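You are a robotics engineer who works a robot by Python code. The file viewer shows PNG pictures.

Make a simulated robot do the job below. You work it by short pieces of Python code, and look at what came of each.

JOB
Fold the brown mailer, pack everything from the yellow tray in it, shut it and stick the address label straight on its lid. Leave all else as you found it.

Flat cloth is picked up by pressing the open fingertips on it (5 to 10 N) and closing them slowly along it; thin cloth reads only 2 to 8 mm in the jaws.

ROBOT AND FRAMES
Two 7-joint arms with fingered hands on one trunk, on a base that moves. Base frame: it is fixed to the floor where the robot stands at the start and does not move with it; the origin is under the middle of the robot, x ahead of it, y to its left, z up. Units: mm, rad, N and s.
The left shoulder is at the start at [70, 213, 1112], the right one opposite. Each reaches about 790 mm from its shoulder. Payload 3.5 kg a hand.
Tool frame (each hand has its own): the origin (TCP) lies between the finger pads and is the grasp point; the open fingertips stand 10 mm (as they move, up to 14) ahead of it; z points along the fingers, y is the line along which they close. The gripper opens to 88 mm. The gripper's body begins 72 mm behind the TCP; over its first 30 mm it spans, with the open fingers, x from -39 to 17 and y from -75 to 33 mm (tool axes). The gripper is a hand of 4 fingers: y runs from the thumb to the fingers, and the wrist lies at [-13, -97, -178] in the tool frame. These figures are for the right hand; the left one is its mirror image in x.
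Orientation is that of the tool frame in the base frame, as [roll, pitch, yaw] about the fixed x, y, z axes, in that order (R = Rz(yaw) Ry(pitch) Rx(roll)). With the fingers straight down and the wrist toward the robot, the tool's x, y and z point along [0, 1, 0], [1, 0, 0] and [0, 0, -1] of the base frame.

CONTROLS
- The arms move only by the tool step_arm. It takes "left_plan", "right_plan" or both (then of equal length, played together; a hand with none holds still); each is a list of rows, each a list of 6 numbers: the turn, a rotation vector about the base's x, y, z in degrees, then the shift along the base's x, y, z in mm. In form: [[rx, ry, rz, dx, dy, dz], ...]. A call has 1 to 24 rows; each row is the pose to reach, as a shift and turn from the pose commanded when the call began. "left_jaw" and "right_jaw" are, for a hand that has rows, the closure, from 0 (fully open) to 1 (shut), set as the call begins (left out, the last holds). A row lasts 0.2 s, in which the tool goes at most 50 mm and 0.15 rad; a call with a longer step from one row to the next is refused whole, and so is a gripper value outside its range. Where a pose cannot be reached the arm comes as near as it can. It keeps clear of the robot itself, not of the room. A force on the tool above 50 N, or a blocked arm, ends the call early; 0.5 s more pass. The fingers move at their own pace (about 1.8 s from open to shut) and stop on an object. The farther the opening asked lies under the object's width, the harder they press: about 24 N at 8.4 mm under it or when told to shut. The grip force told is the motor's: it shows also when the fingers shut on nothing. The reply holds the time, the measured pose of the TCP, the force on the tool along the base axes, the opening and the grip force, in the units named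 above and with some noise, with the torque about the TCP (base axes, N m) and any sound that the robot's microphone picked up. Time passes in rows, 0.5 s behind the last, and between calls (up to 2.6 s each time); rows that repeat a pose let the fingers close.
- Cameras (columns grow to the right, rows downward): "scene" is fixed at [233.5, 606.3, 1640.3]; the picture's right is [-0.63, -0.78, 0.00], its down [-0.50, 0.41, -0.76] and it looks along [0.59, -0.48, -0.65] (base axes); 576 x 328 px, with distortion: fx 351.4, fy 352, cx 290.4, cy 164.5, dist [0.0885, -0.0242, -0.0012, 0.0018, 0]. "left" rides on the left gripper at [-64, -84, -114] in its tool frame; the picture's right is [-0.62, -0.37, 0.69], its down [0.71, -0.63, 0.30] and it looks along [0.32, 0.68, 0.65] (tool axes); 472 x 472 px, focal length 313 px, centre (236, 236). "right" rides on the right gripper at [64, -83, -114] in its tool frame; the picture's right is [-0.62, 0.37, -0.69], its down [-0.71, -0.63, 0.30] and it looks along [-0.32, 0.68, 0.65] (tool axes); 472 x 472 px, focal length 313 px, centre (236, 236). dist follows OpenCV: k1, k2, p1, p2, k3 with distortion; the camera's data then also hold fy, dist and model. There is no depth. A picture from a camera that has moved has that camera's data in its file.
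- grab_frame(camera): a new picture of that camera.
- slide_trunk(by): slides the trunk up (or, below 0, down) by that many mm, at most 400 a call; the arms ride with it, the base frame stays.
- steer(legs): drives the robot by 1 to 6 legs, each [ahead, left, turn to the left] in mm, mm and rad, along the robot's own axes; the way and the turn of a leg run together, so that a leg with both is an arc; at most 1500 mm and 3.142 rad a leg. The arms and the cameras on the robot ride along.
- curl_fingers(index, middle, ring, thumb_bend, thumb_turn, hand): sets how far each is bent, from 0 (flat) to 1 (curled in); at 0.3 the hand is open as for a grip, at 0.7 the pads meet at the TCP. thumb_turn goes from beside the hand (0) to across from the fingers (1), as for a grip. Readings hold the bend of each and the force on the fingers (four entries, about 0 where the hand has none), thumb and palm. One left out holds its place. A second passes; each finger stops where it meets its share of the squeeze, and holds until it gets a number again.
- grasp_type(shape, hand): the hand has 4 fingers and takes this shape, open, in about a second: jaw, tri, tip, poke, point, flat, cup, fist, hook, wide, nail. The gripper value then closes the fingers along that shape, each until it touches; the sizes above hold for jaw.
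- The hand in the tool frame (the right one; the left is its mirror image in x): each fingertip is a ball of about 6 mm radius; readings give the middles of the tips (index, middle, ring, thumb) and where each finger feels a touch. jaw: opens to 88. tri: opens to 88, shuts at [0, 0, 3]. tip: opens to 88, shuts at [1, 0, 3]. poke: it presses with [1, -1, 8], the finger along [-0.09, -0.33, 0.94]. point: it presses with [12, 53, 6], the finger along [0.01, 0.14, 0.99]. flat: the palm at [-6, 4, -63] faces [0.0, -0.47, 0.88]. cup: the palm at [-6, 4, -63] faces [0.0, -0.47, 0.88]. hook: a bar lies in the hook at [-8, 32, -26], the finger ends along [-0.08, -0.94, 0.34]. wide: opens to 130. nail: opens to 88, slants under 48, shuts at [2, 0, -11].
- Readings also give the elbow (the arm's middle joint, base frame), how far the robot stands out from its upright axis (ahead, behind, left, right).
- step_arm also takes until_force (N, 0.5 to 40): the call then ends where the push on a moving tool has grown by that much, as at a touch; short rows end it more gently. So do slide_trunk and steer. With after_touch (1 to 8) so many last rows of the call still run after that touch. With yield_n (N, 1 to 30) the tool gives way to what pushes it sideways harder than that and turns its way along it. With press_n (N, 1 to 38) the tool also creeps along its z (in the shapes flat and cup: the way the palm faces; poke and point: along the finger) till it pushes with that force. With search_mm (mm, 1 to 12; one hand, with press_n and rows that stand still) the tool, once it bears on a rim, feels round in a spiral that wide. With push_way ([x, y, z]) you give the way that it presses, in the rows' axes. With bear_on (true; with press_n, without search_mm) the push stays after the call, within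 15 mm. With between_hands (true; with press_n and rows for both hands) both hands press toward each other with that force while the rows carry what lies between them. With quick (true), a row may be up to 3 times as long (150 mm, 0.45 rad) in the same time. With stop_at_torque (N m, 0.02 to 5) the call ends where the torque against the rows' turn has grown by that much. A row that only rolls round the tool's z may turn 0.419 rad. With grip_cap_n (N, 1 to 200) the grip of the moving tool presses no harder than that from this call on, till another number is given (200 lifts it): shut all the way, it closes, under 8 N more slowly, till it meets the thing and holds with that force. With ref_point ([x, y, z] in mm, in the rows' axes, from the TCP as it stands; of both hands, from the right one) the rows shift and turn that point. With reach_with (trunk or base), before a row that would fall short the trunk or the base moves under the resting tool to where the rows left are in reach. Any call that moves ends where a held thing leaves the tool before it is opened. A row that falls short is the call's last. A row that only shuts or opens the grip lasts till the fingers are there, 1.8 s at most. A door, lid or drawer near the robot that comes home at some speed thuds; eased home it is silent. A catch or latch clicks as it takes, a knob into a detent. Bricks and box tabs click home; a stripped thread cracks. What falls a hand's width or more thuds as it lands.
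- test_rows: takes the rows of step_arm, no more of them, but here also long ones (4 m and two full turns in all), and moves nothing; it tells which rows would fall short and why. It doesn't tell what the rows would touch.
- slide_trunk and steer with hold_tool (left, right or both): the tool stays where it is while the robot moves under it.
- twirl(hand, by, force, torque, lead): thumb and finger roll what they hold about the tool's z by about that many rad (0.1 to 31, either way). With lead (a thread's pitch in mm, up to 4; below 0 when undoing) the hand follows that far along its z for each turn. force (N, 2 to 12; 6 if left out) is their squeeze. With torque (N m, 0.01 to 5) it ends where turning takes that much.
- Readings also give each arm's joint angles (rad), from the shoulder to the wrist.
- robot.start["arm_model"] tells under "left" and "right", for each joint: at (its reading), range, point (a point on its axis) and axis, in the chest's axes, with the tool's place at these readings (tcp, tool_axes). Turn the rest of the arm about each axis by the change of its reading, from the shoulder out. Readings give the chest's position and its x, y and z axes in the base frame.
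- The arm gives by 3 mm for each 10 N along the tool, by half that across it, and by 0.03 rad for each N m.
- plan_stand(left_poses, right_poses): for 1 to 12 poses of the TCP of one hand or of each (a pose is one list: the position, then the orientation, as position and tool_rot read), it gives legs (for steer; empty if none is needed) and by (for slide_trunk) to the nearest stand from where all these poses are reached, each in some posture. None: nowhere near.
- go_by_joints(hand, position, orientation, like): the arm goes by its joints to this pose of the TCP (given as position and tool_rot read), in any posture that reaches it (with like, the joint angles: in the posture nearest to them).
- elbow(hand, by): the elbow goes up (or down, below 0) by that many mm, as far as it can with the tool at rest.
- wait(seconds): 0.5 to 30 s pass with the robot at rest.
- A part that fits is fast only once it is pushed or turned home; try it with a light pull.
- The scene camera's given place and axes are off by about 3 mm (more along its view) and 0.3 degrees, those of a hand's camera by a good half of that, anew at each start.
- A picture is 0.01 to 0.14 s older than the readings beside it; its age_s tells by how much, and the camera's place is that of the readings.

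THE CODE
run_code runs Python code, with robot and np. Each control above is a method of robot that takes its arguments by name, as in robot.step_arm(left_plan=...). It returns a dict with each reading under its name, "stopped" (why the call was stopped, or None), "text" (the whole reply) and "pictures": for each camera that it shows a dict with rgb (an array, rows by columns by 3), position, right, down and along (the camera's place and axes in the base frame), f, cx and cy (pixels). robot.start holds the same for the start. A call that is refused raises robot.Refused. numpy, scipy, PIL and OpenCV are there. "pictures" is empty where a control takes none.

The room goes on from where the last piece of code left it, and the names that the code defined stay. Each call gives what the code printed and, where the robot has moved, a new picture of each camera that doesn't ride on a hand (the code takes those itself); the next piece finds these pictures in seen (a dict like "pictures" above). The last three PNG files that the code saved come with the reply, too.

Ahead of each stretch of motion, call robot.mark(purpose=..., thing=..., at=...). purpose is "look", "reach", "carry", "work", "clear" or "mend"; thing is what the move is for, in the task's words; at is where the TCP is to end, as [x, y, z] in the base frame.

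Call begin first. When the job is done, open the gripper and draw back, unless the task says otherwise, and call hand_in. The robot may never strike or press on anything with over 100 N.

Request:
begin()

```text
The code runs in /workdir/runs/start0.
clock: 0.0
left_position: [436.5, 255.7, 1006.1]
left_tool_rot: [-3.14, -0.001, 1.571]
left_ft_force: [-0.2, 0.3, -0.3]
left_wrist_torque: [-0.01, 0.01, -0.02]
left_gripper_width: 87.7
left_grasp_force: 0.1
left_shape: jaw
left_bend: [0.3, 0.3, 0.3, 0.3, 0.97]
left_finger forces: [0.0, 0.0, 0.0, 0.1, 0.1, 0.0]
left_fingertips: [[-5.0, 48.9, 1.8], [9.0, 50.1, 2.1], [22.8, 50.2, -0.6], [-0.2, -49.7, 0.9]]
left_joint angles: [2.943, -0.154, -0.4, 2.344, -0.394, -0.014, -0.159]
left_elbow: [155.2, 180.8, 1392.5]
right_position: [559.1, -159.0, 1103.9]
right_tool_rot: [-3.139, 0.001, 1.571]
right_ft_force: [-0.2, -0.3, -0.5]
right_wrist_torque: [0.0, 0.01, -0.01]
right_gripper_width: 88.0
right_grasp_force: 0.1
right_shape: jaw
right_bend: [0.3, 0.3, 0.3, 0.3, 0.97]
right_finger forces: [0.0, 0.1, 0.1, 0.1, 0.1, 0.1]
right_fingertips: [[5.1, 48.4, 2.0], [-8.2, 50.4, 3.1], [-22.6, 49.8, -0.2], [-0.2, -49.8, 0.9]]
right_joint angles: [2.697, 0.305, 0.616, 1.674, 0.74, -0.38, -0.264]
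right_elbow: [212.3, -285.7, 1360.4]
trunk travel left (down, up): [-675.0, 165.0]
robot x, y, heading: [-3.8, -0.5, 0.001]
stands out: [624.0, 265.0, 312.0, 357.0]
chest position: [1.6, -0.3, 1111.3]
chest axes: [[1.0, 0.0, -0.0026], [0.0, 1.0, 0.0], [0.0026, 0.0, 1.0]]
at 0 s; pictures: scene
```

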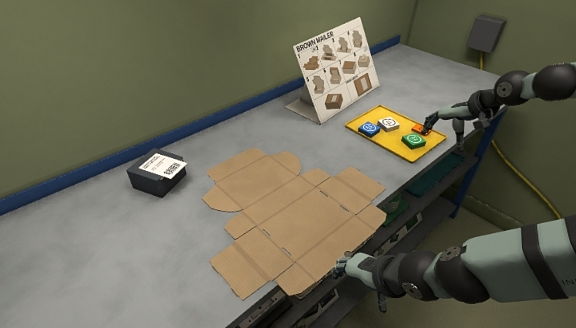

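```python
from PIL import Image
import os
print(os.getcwd())
print(robot.start.keys())
print(robot.start['arm_model'])
def save(p,name,scale=2):
    im=Image.fromarray(p['rgb']); im=im.resize((im.width*scale,im.height*scale),Image.LANCZOS); im.save(name)
P={}
for c in ['scene','left','right']:
    r=robot.grab_frame(camera=c)
    p=r['pictures'][c]; P[c]=p
    print({k:v for k,v in p.items() if k!='rgb'})
    save(p,c+'.png',3 if c=='scene' else 2)
```

```text
/workdir/runs/start0
dict_keys(['stopped', 'text', 'clock', 'left_position', 'left_tool_rot', 'left_ft_force', 'left_wrist_torque', 'left_gripper_width', 'left_grasp_force', 'left_shape', 'left_bend', 'left_finger forces', 'left_fingertips', 'left_joint angles', 'left_elbow', 'right_position', 'right_tool_rot', 'right_ft_force', 'right_wrist_torque', 'right_gripper_width', 'right_grasp_force', 'right_shape', 'right_bend', 'right_finger forces', 'right_fingertips', 'right_joint angles', 'right_elbow', 'trunk travel left (down, up)', 'robot x, y, heading', 'stands out', 'chest position', 'chest axes', 'pictures', 'arm_model'])
{'left': {'at': [2.94332, -0.15359, -0.39898, 2.34415, -0.39444, -0.01466, -0.15952], 'range': [[-1.15192, 2.96706], [-0.40143, 2.56563], [-2.56563, 2.56563], [0.03491, 2.51327], [-1.46608, 1.46608], [-2.00713, 2.00713], [-3.00197, 3.00197]], 'point': [[67.1, 145.5, 0.3], [67.1, 212.9, 0.3], [84.1, 199.4, 86.1], [150.3, 178.9, 282.9], [288.1, 268.1, 131.3], [332.7, 268.2, 74.3], [366.0, 268.2, 30.6]], 'axis': [[0.0, -1.0, 0.0], [-0.9809, 0.0, 0.1945], [-0.1922, 0.1529, -0.9694], [-0.3537, 0.9106, 0.2137], [0.777, 0.1588, 0.6092], [0.1264, -0.9873, 0.0962], [-0.6052, 0.0, 0.7961]], 'slides': [False, False, False, False, False, False, False], 'tcp': [430.4, 255.6, -103.1], 'tool_axes': [[0.0, 1.0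, 0.0], [1.0, 0.0, 0.0042], [0.0042, 0.0, -1.0]]}, 'right': {'at': [2.69653, 0.30491, 0.6161, 1.67325, 0.73932, -0.37996, -0.26389], 'range': [[-1.15192, 2.96706], [-0.40143, 2.56563], [-2.56563, 2.56563], [0.03491, 2.51327], [-1.46608, 1.46608], [-2.00713, 2.00713], [-3.00197, 3.00197]], 'point': [[67.1, -145.3, 0.3], [67.1, -212.8, 0.3], [103.2, -239.4, 76.7], [211.1, -285.5, 249.1], [394.9, -164.2, 211.4], [456.2, -171.2, 173.6], [489.5, -171.2, 129.8]], 'axis': [[0.0, -1.0, 0.0], [0.9037, 0.0, -0.4282], [0.4084, -0.3002, 0.862], [-0.4173, 0.7785, 0.4688], [-0.4892, 0.2423, -0.8378], [-0.2076, -0.9654, -0.1579], [0.6052, 0.0001, -0.7961]], 'slides': [False, False, False, False, False, False, False], 'tcp': [553.8, -158.6, -3.8], 'tool_axes': [[0.0, 1.0, 0.0001], [1.0, 0.0, 0.0042], [0.0042, 0.0001, -1.0]]}}
{'position': array([ 233.5,  606.3, 1640.3]), 'right': array([-0.6284, -0.7779,  0.    ]), 'down': array([-0.504 ,  0.4072, -0.7617]), 'along': array([ 0.5925, -0.4787, -0.6479]), 'f': 351.4, 'cx': 290.4, 'cy': 164.5, 'fy': 352.0, 'dist': array([ 0.0885, -0.0242, -0.0012,  0.0018,  0.    ]), 'model': 'radial', 'age_s': 0.025}
{'position': array([ 352. ,  191.8, 1120.5]), 'right': array([-0.3698, -0.6201, -0.6919]), 'down': array([-0.6298,  0.7148, -0.3042]), 'along': array([ 0.6831,  0.3232, -0.6549]), 'f': 313.3, 'cx': 236.0, 'cy': 236.0, 'age_s': 0.015}
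{'position': array([ 477. ,  -95.1, 1219.8]), 'right': array([ 0.3693, -0.6203,  0.692 ]), 'down': array([-0.6297, -0.7146, -0.3046]), 'along': array([ 0.6834, -0.3234, -0.6545]), 'f': 313.3, 'cx': 236.0, 'cy': 236.0, 'age_s': 0.021}
at 0 s; pictures: scene.png, left.png, right.png
```

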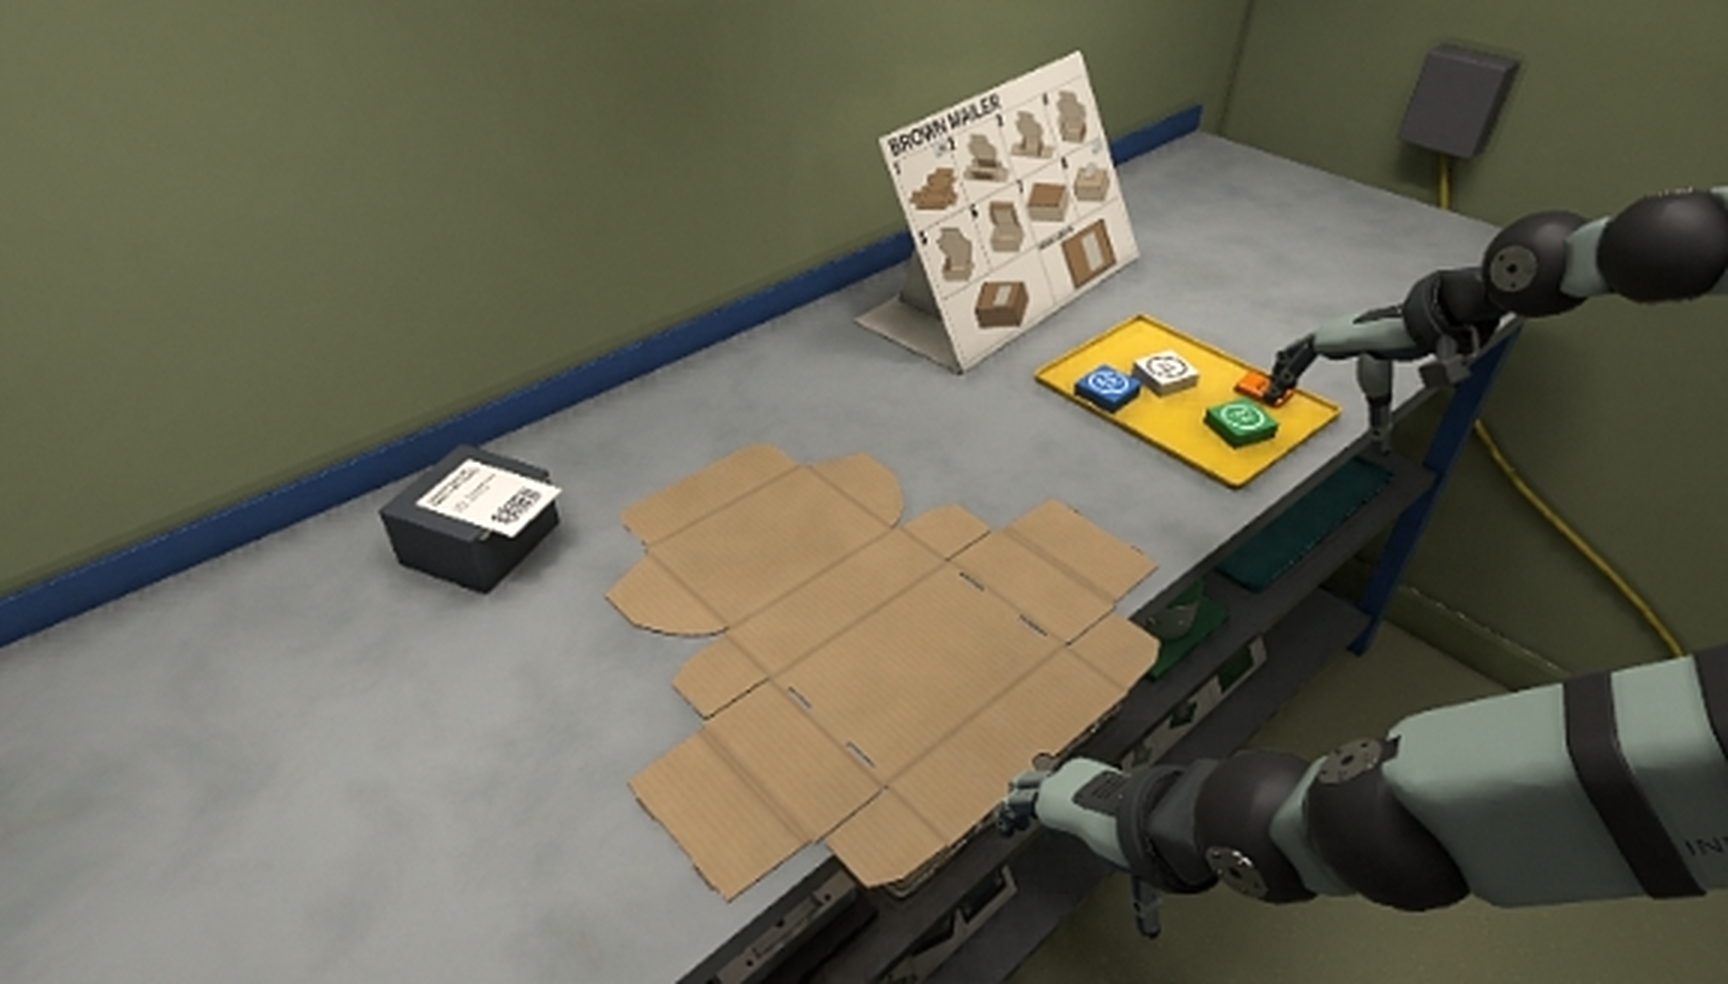

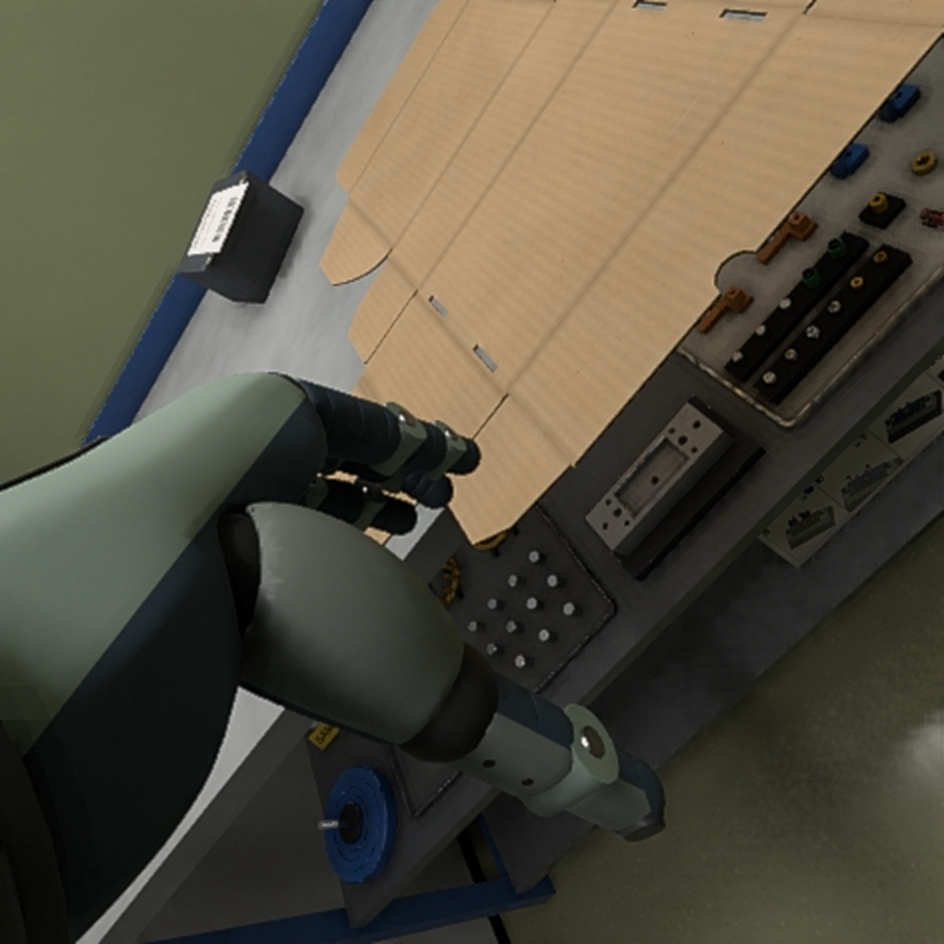

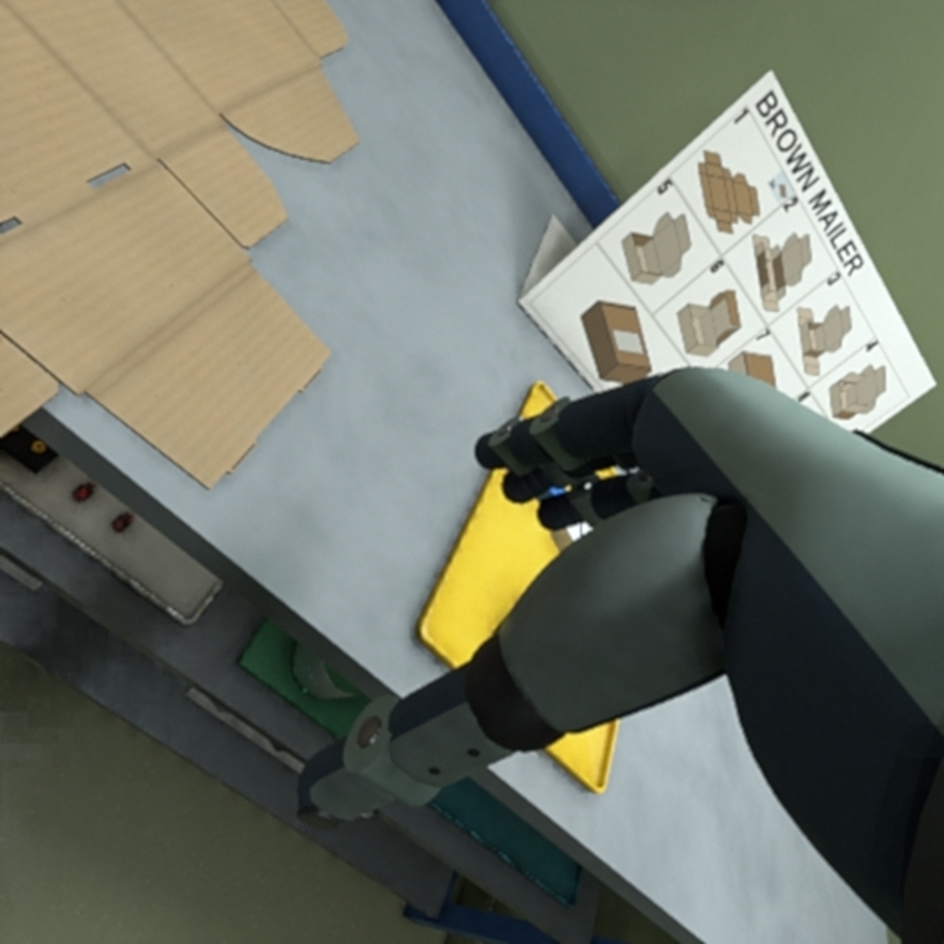

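```python
import cv2
from scipy.spatial.transform import Rotation as Rot
np.set_printoptions(precision=2,suppress=True,linewidth=150)
def grab(c,n=1):
    acc=None
    for i in range(n):
        p=robot.grab_frame(camera=c)['pictures'][c]
        acc=p['rgb'].astype(float) if acc is None else acc+p['rgb']
    p=dict(p); p['rgb']=(acc/n).round().astype(np.uint8); p['flt']=acc/n
    return p
def proj(p,X):
    X=np.atleast_2d(np.array(X,float))-p['position']
    R=np.array([p['right'],p['down'],p['along']])
    c=X@R.T
    x=c[:,0]/c[:,2]; y=c[:,1]/c[:,2]
    if 'dist' in p:
        k1,k2,p1,p2,k3=p['dist']; r2=x*x+y*y
        f=1+k1*r2+k2*r2**2+k3*r2**3
        x,y=x*f+2*p1*x*y+p2*(r2+2*x*x), y*f+p1*(r2+2*y*y)+2*p2*x*y
    return np.stack([x*p['f']+p['cx'],y*p.get('fy',p['f'])+p['cy']],1)
def ray(p,uv):
    u,v=uv
    if 'dist' in p:
        K=np.array([[p['f'],0,p['cx']],[0,p['fy'],p['cy']],[0,0,1]])
        x,y=cv2.undistortPoints(np.array([[[u,v]]],float),K,np.array(p['dist']))[0,0]
    else:
        x=(u-p['cx'])/p['f']; y=(v-p['cy'])/p['f']
    d=x*p['right']+y*p['down']+p['along']
    return d/np.linalg.norm(d)
def onz(p,uv,z):
    d=ray(p,uv); return p['position']+d*(z-p['position'][2])/d[2]
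def tri(obs):
    A=np.zeros((3,3));b=np.zeros(3)
    for p,uv in obs:
        d=ray(p,uv);M=np.eye(3)-np.outer(d,d);A+=M;b+=M@p['position']
    X=np.linalg.solve(A,b)
    return X,[float(np.linalg.norm(np.cross(X-p['position'],ray(p,uv)))) for p,uv in obs]
def warp(p,O,U,V,w,h,s):
    # image of plane O+U*i/s+V*j/s
    ii,jj=np.meshgrid(np.arange(int(w*s))/s,np.arange(int(h*s))/s)
    X=np.array(O)+ii.reshape(-1,1)*np.array(U)+jj.reshape(-1,1)*np.array(V)
    uv=proj(p,X).astype(np.float32)
    return cv2.remap(p['rgb'],uv[:,0].reshape(ii.shape),uv[:,1].reshape(ii.shape),cv2.INTER_CUBIC)
def crop(p,box,s,name):
    im=Image.fromarray(p['rgb']).crop(box); im=im.resize((int(im.width*s),int(im.height*s)),Image.BICUBIC); im.save(name)
P0={c:grab(c,12) for c in ['scene','left','right']}
crop(P0['scene'],(280,10,390,130),9,'a.png')
im=Image.fromarray(P0['right']['rgb']).crop((250,25,472,225)).resize((222*5,1000),Image.BICUBIC).rotate(57,Image.BICUBIC,expand=True); im.save('b.png')
crop(P0['scene'],(110,130,400,310),5,'c.png')
```

```text
at 0 s; pictures: a.png, b.png, c.png
```

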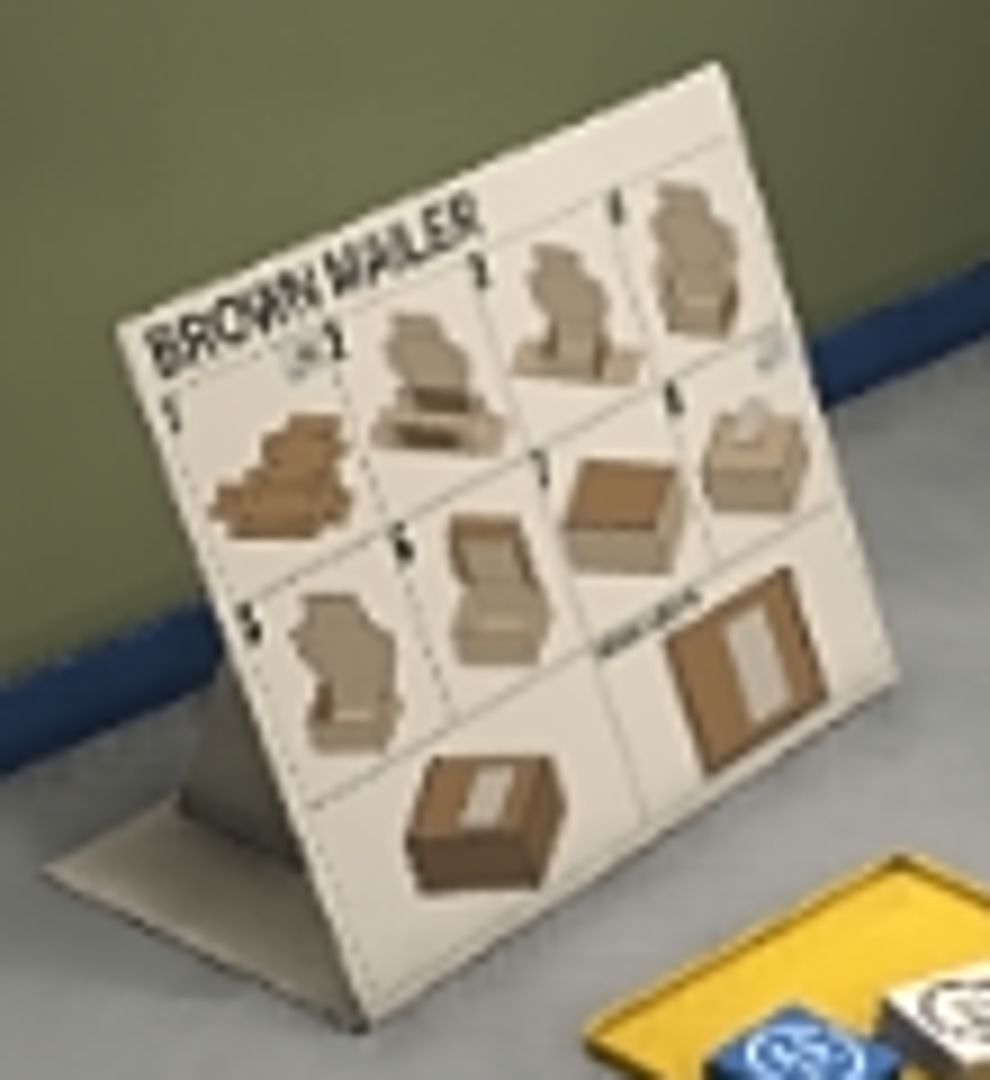

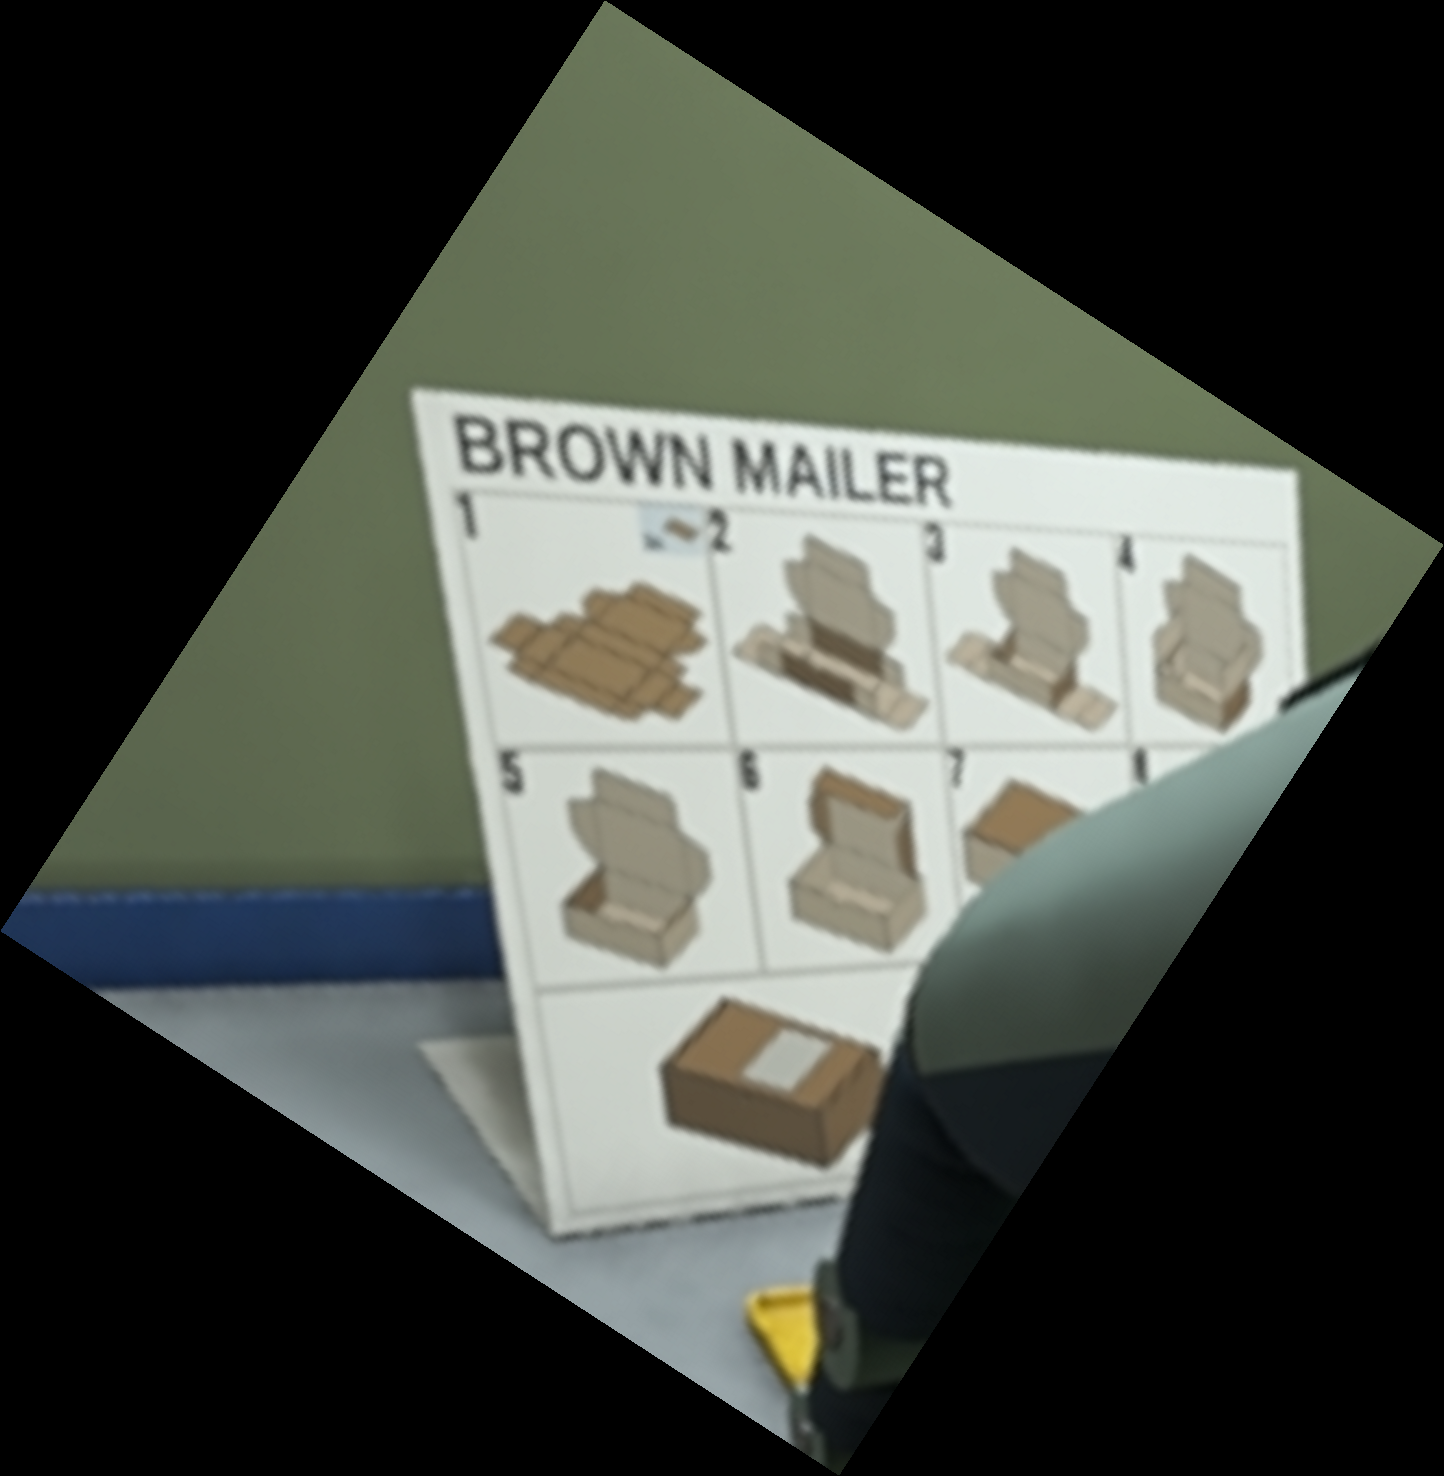

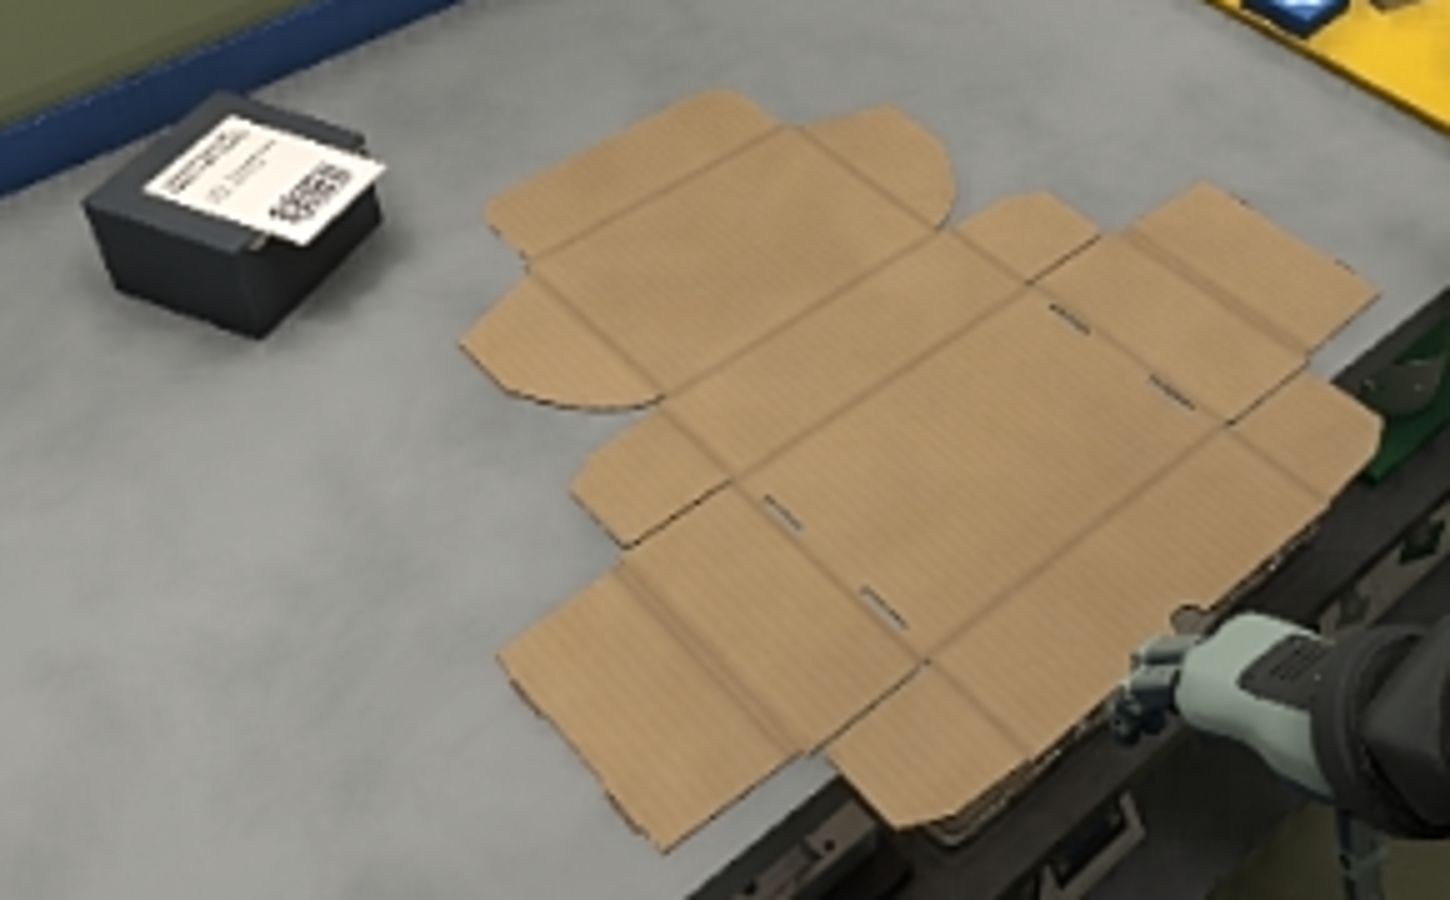

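```python
S=P0['scene'];L=P0['left'];Rr=P0['right']
def sc(x,y): return (110+(x+.5)/5-.5,130+(y+.5)/5-.5)
def h2(x,y): return ((x+.5)/2-.5,(y+.5)/2-.5)
pairs={'slotL1':[(S,sc(783,512)),(L,h2(437,305))],
'slotL2':[(S,sc(883,608)),(L,h2(485,358))],
'slotR1':[(S,sc(1070,318)),(L,h2(650,6)),(Rr,h2(109,175))],
'slotR2':[(S,sc(1172,392)),(L,h2(743,14))],
'cornerFL':[(S,sc(926,661)),(L,h2(507,395))],
'cornerBL':[(S,sc(733,481)),(L,h2(416,292))],
'cornerBR':[(S,sc(1029,283)),(Rr,h2(159,160))],
'Rinner_back':[(S,sc(1203,181)),(Rr,h2(331,352))],
'Rinner_front':[(S,sc(1381,292)),(Rr,h2(209,488))],
'dustL':[(S,sc(459,344)),(L,h2(320,265))],
'dustR':[(S,sc(893,104)),(Rr,h2(359,143))],
'earFL':[(S,sc(897,828)),(L,h2(472,544))],
}
for k,v in pairs.items(): print(k,tri(v))
```

```text
slotL1 (array([755.84, 269.68, 872.55]), [0.6445203353843162, 0.644520335384212])
slotL2 (array([673.07, 265.34, 871.03]), [0.5256244564492717, 0.5256244564493183])
slotR1 (array([764.17,  44.52, 875.93]), [2.5006707849731806, 3.86189099686798, 2.5597506051923427])
slotR2 (array([686.53,  34.99, 870.04]), [2.8823009682547234, 2.882300968254655])
cornerFL (array([634.22, 268.33, 870.65]), [0.10955774366431126, 0.10955774366428228])
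cornerBL (array([792.19, 277.69, 871.8 ]), [1.3398360983191036, 1.3398360983190745])
cornerBR (array([805.22,  44.35, 874.51]), [1.7366109648259285, 1.7366109648260946])
Rinner_back (array([ 808.7 , -115.93,  870.65]), [2.2097885051568316, 2.209788505156902])
Rinner_front (array([ 665.09, -124.66,  868.49]), [0.7346135189404507, 0.7346135189405315])
dustL (array([984.11, 345.52, 871.23]), [1.1090642712052772, 1.1090642712055003])
dustR (array([1000.79,   -3.25,  874.87]), [2.1095436974463158, 2.109543697446494])
earFL (array([571.95, 337.2 , 873.22]), [0.3995167739617654, 0.3995167739617016])
at 0 s; pictures: none, as the robot has not moved
```

```python
def topview(p,z,x0,x1,y0,y1,s,name=None,grid=50):
    # up = +x, left=+y
    im=warp(p,[x1,y1,z],[0,-1,0],[-1,0,0],y1-y0,x1-x0,s).copy()
    if grid:
        ov=im.copy()
        for x in range(int(np.ceil(x0/grid)*grid),x1,grid):
            j=int((x1-x)*s); cv2.line(ov,(0,j),(im.shape[1],j),(0,255,255),1); cv2.putText(im,str(x),(2,j-2),0,0.45,(255,0,0),1); cv2.putText(ov,str(x),(2,j-2),0,0.45,(255,0,0),1)
        for y in range(int(np.ceil(y0/grid)*grid),y1,grid):
            i=int((y1-y)*s); cv2.line(ov,(i,0),(i,im.shape[0]),(0,255,255),1); cv2.putText(im,str(y),(i+2,12),0,0.45,(255,0,0),1); cv2.putText(ov,str(y),(i+2,12),0,0.45,(255,0,0),1)
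        im=cv2.addWeighted(im,0.75,ov,0.25,0)
    if name: Image.fromarray(im).save(name)
    return im
topview(S,872,520,1120,-160,480,2,'a.png');topview(L,872,520,1120,-160,480,2,'b.png');topview(Rr,872,520,1120,-160,480,2,'c.png');
```

```text
at 0 s; pictures: a.png, b.png, c.png
```

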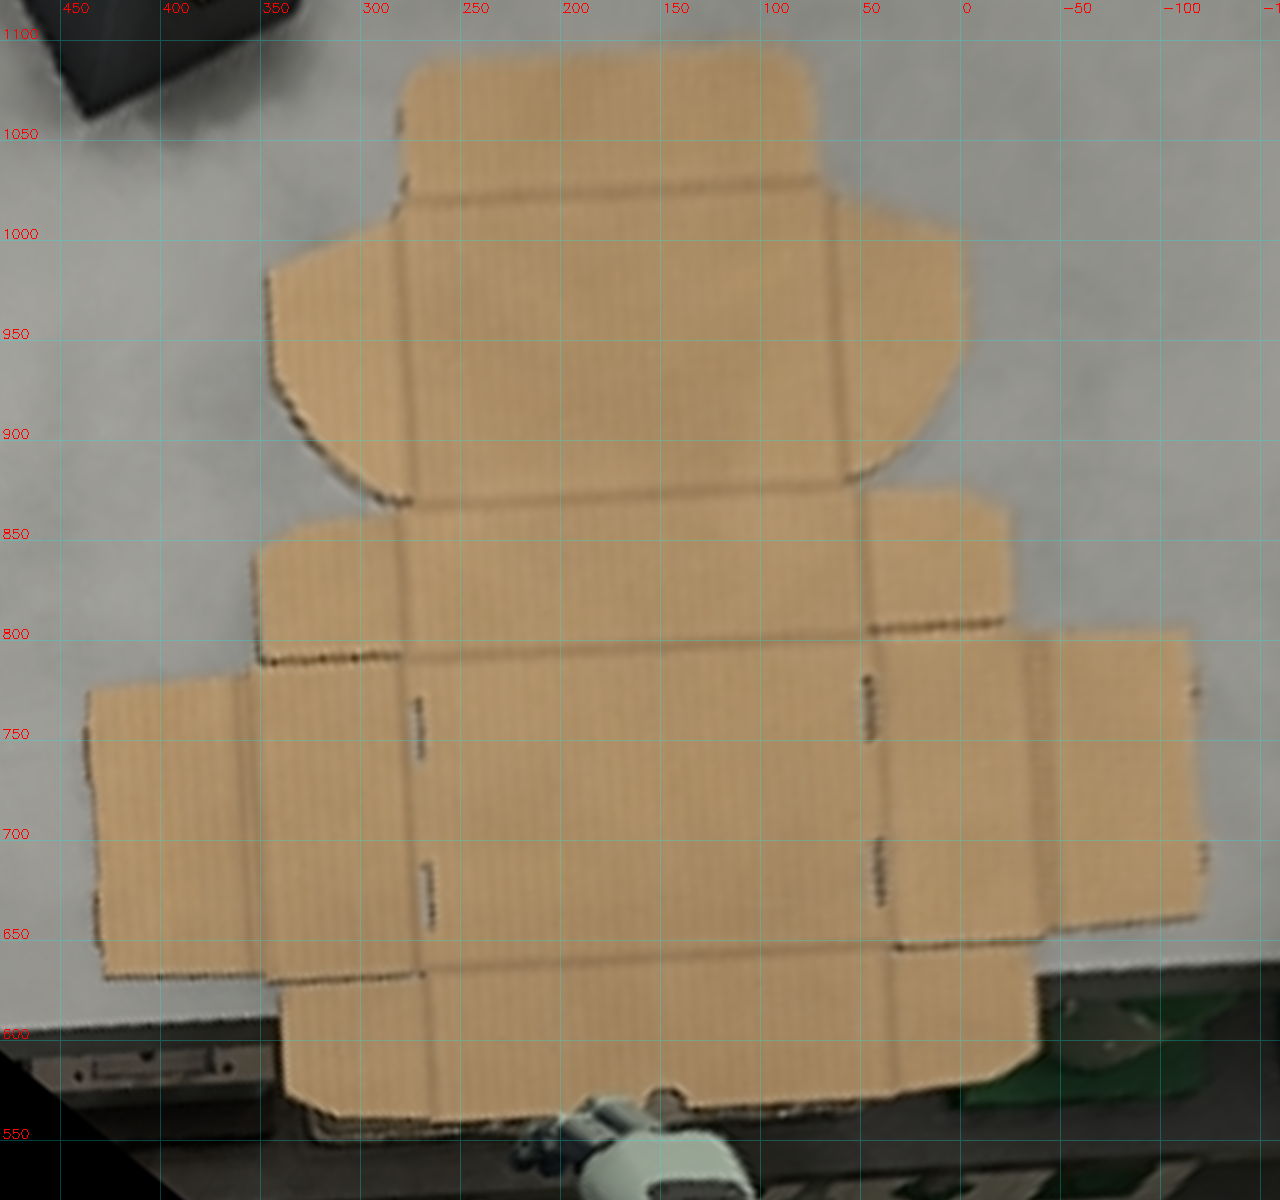

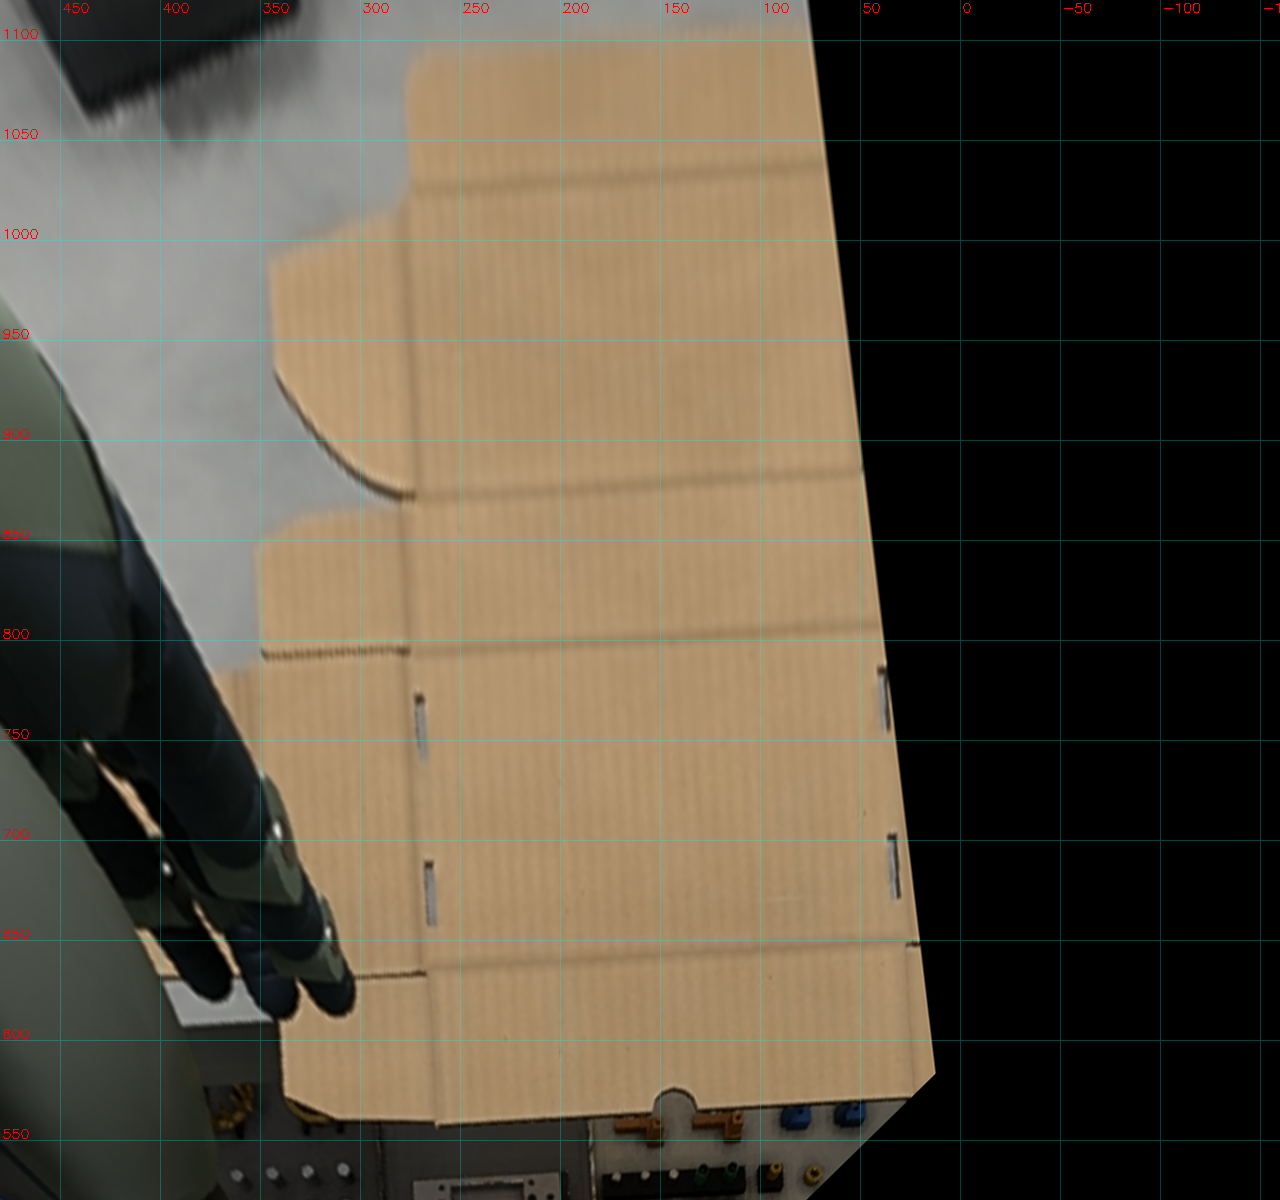

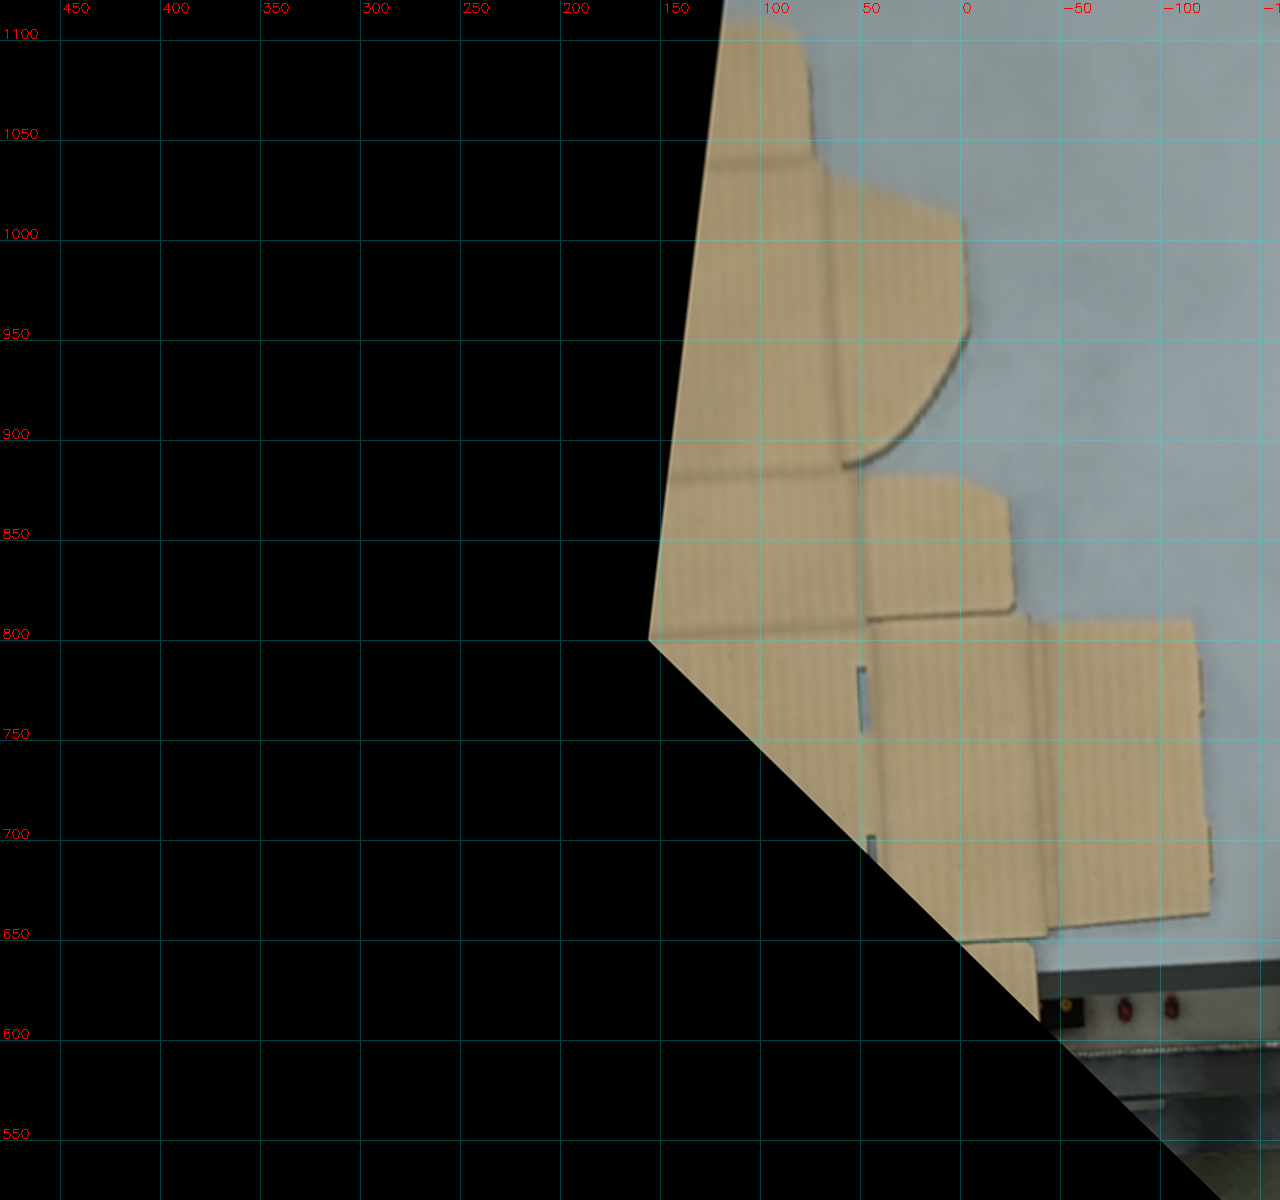

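```python
topview(S,873,500,1400,-700,700,1,'a.png',100)
crop(S,(335,95,460,170),10,'b.png')
crop(S,(115,138,200,205),12,'c.png')
AM=robot.start['arm_model']
def fk(hand,q,allpts=False):
    m=AM[hand]; R=np.eye(3); t=np.zeros(3); pts=[];axs=[]
    for i in range(7):
        a=np.array(m['axis'][i]);a=a/np.linalg.norm(a);p=np.array(m['point'][i])
        pts.append(R@p+t);axs.append(R@a)
        Ri=Rot.from_rotvec(a*(q[i]-m['at'][i])).as_matrix()
        t=R@(p-Ri@p)+t; R=R@Ri
    T=R@np.array(m['tcp'])+t; RT=R@np.array(m['tool_axes']).T
    return (T,RT,np.array(pts),np.array(axs)) if allpts else (T,RT)
print(fk('left',AM['left']['at'],True))
print(robot.start['text'])
```

```text
(array([ 430.4,  255.6, -103.1]), array([[ 0.,  1.,  0.],
       [ 1.,  0.,  0.],
       [ 0.,  0., -1.]]), array([[ 67.1, 145.5,   0.3],
       [ 67.1, 212.9,   0.3],
       [ 84.1, 199.4,  86.1],
       [150.3, 178.9, 282.9],
       [288.1, 268.1, 131.3],
       [332.7, 268.2,  74.3],
       [366. , 268.2,  30.6]]), array([[ 0.  , -1.  ,  0.  ],
       [-0.98,  0.  ,  0.19],
       [-0.19,  0.15, -0.97],
       [-0.35,  0.91,  0.21],
       [ 0.78,  0.16,  0.61],
       [ 0.13, -0.99,  0.1 ],
       [-0.61,  0.  ,  0.8 ]]))
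clock: 0.0
left_position: [436.5, 255.7, 1006.1]
left_tool_rot: [-3.14, -0.001, 1.571]
left_ft_force: [-0.2, 0.3, -0.3]
left_wrist_torque: [-0.01, 0.01, -0.02]
left_gripper_width: 87.7
left_grasp_force: 0.1
left_shape: jaw
left_bend: [0.3, 0.3, 0.3, 0.3, 0.97]
left_finger forces: [0.0, 0.0, 0.0, 0.1, 0.1, 0.0]
left_fingertips: [[-5.0, 48.9, 1.8], [9.0, 50.1, 2.1], [22.8, 50.2, -0.6], [-0.2, -49.7, 0.9]]
left_joint angles: [2.943, -0.154, -0.4, 2.344, -0.394, -0.014, -0.159]
left_elbow: [155.2, 180.8, 1392.5]
right_position: [559.1, -159.0, 1103.9]
right_tool_rot: [-3.139, 0.001, 1.571]
right_ft_force: [-0.2, -0.3, -0.5]
right_wrist_torque: [0.0, 0.01, -0.01]
right_gripper_width: 88.0
right_grasp_force: 0.1
right_shape: jaw
right_bend: [0.3, 0.3, 0.3, 0.3, 0.97]
right_finger forces: [0.0, 0.1, 0.1, 0.1, 0.1, 0.1]
right_fingertips: [[5.1, 48.4, 2.0], [-8.2, 50.4, 3.1], [-22.6, 49.8, -0.2], [-0.2, -49.8, 0.9]]
right_joint angles: [2.697, 0.305, 0.616, 1.674, 0.74, -0.38, -0.264]
right_elbow: [212.3, -285.7, 1360.4]
trunk travel left (down, up): [-675.0, 165.0]
robot x, y, heading: [-3.8, -0.5, 0.001]
stands out: [624.0, 265.0, 312.0, 357.0]
chest position: [1.6, -0.3, 1111.3]
chest axes: [[1.0, 0.0, -0.0026], [0.0, 1.0, 0.0], [0.0026, 0.0, 1.0]]
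at 0 s; pictures: a.png, b.png, c.png
```

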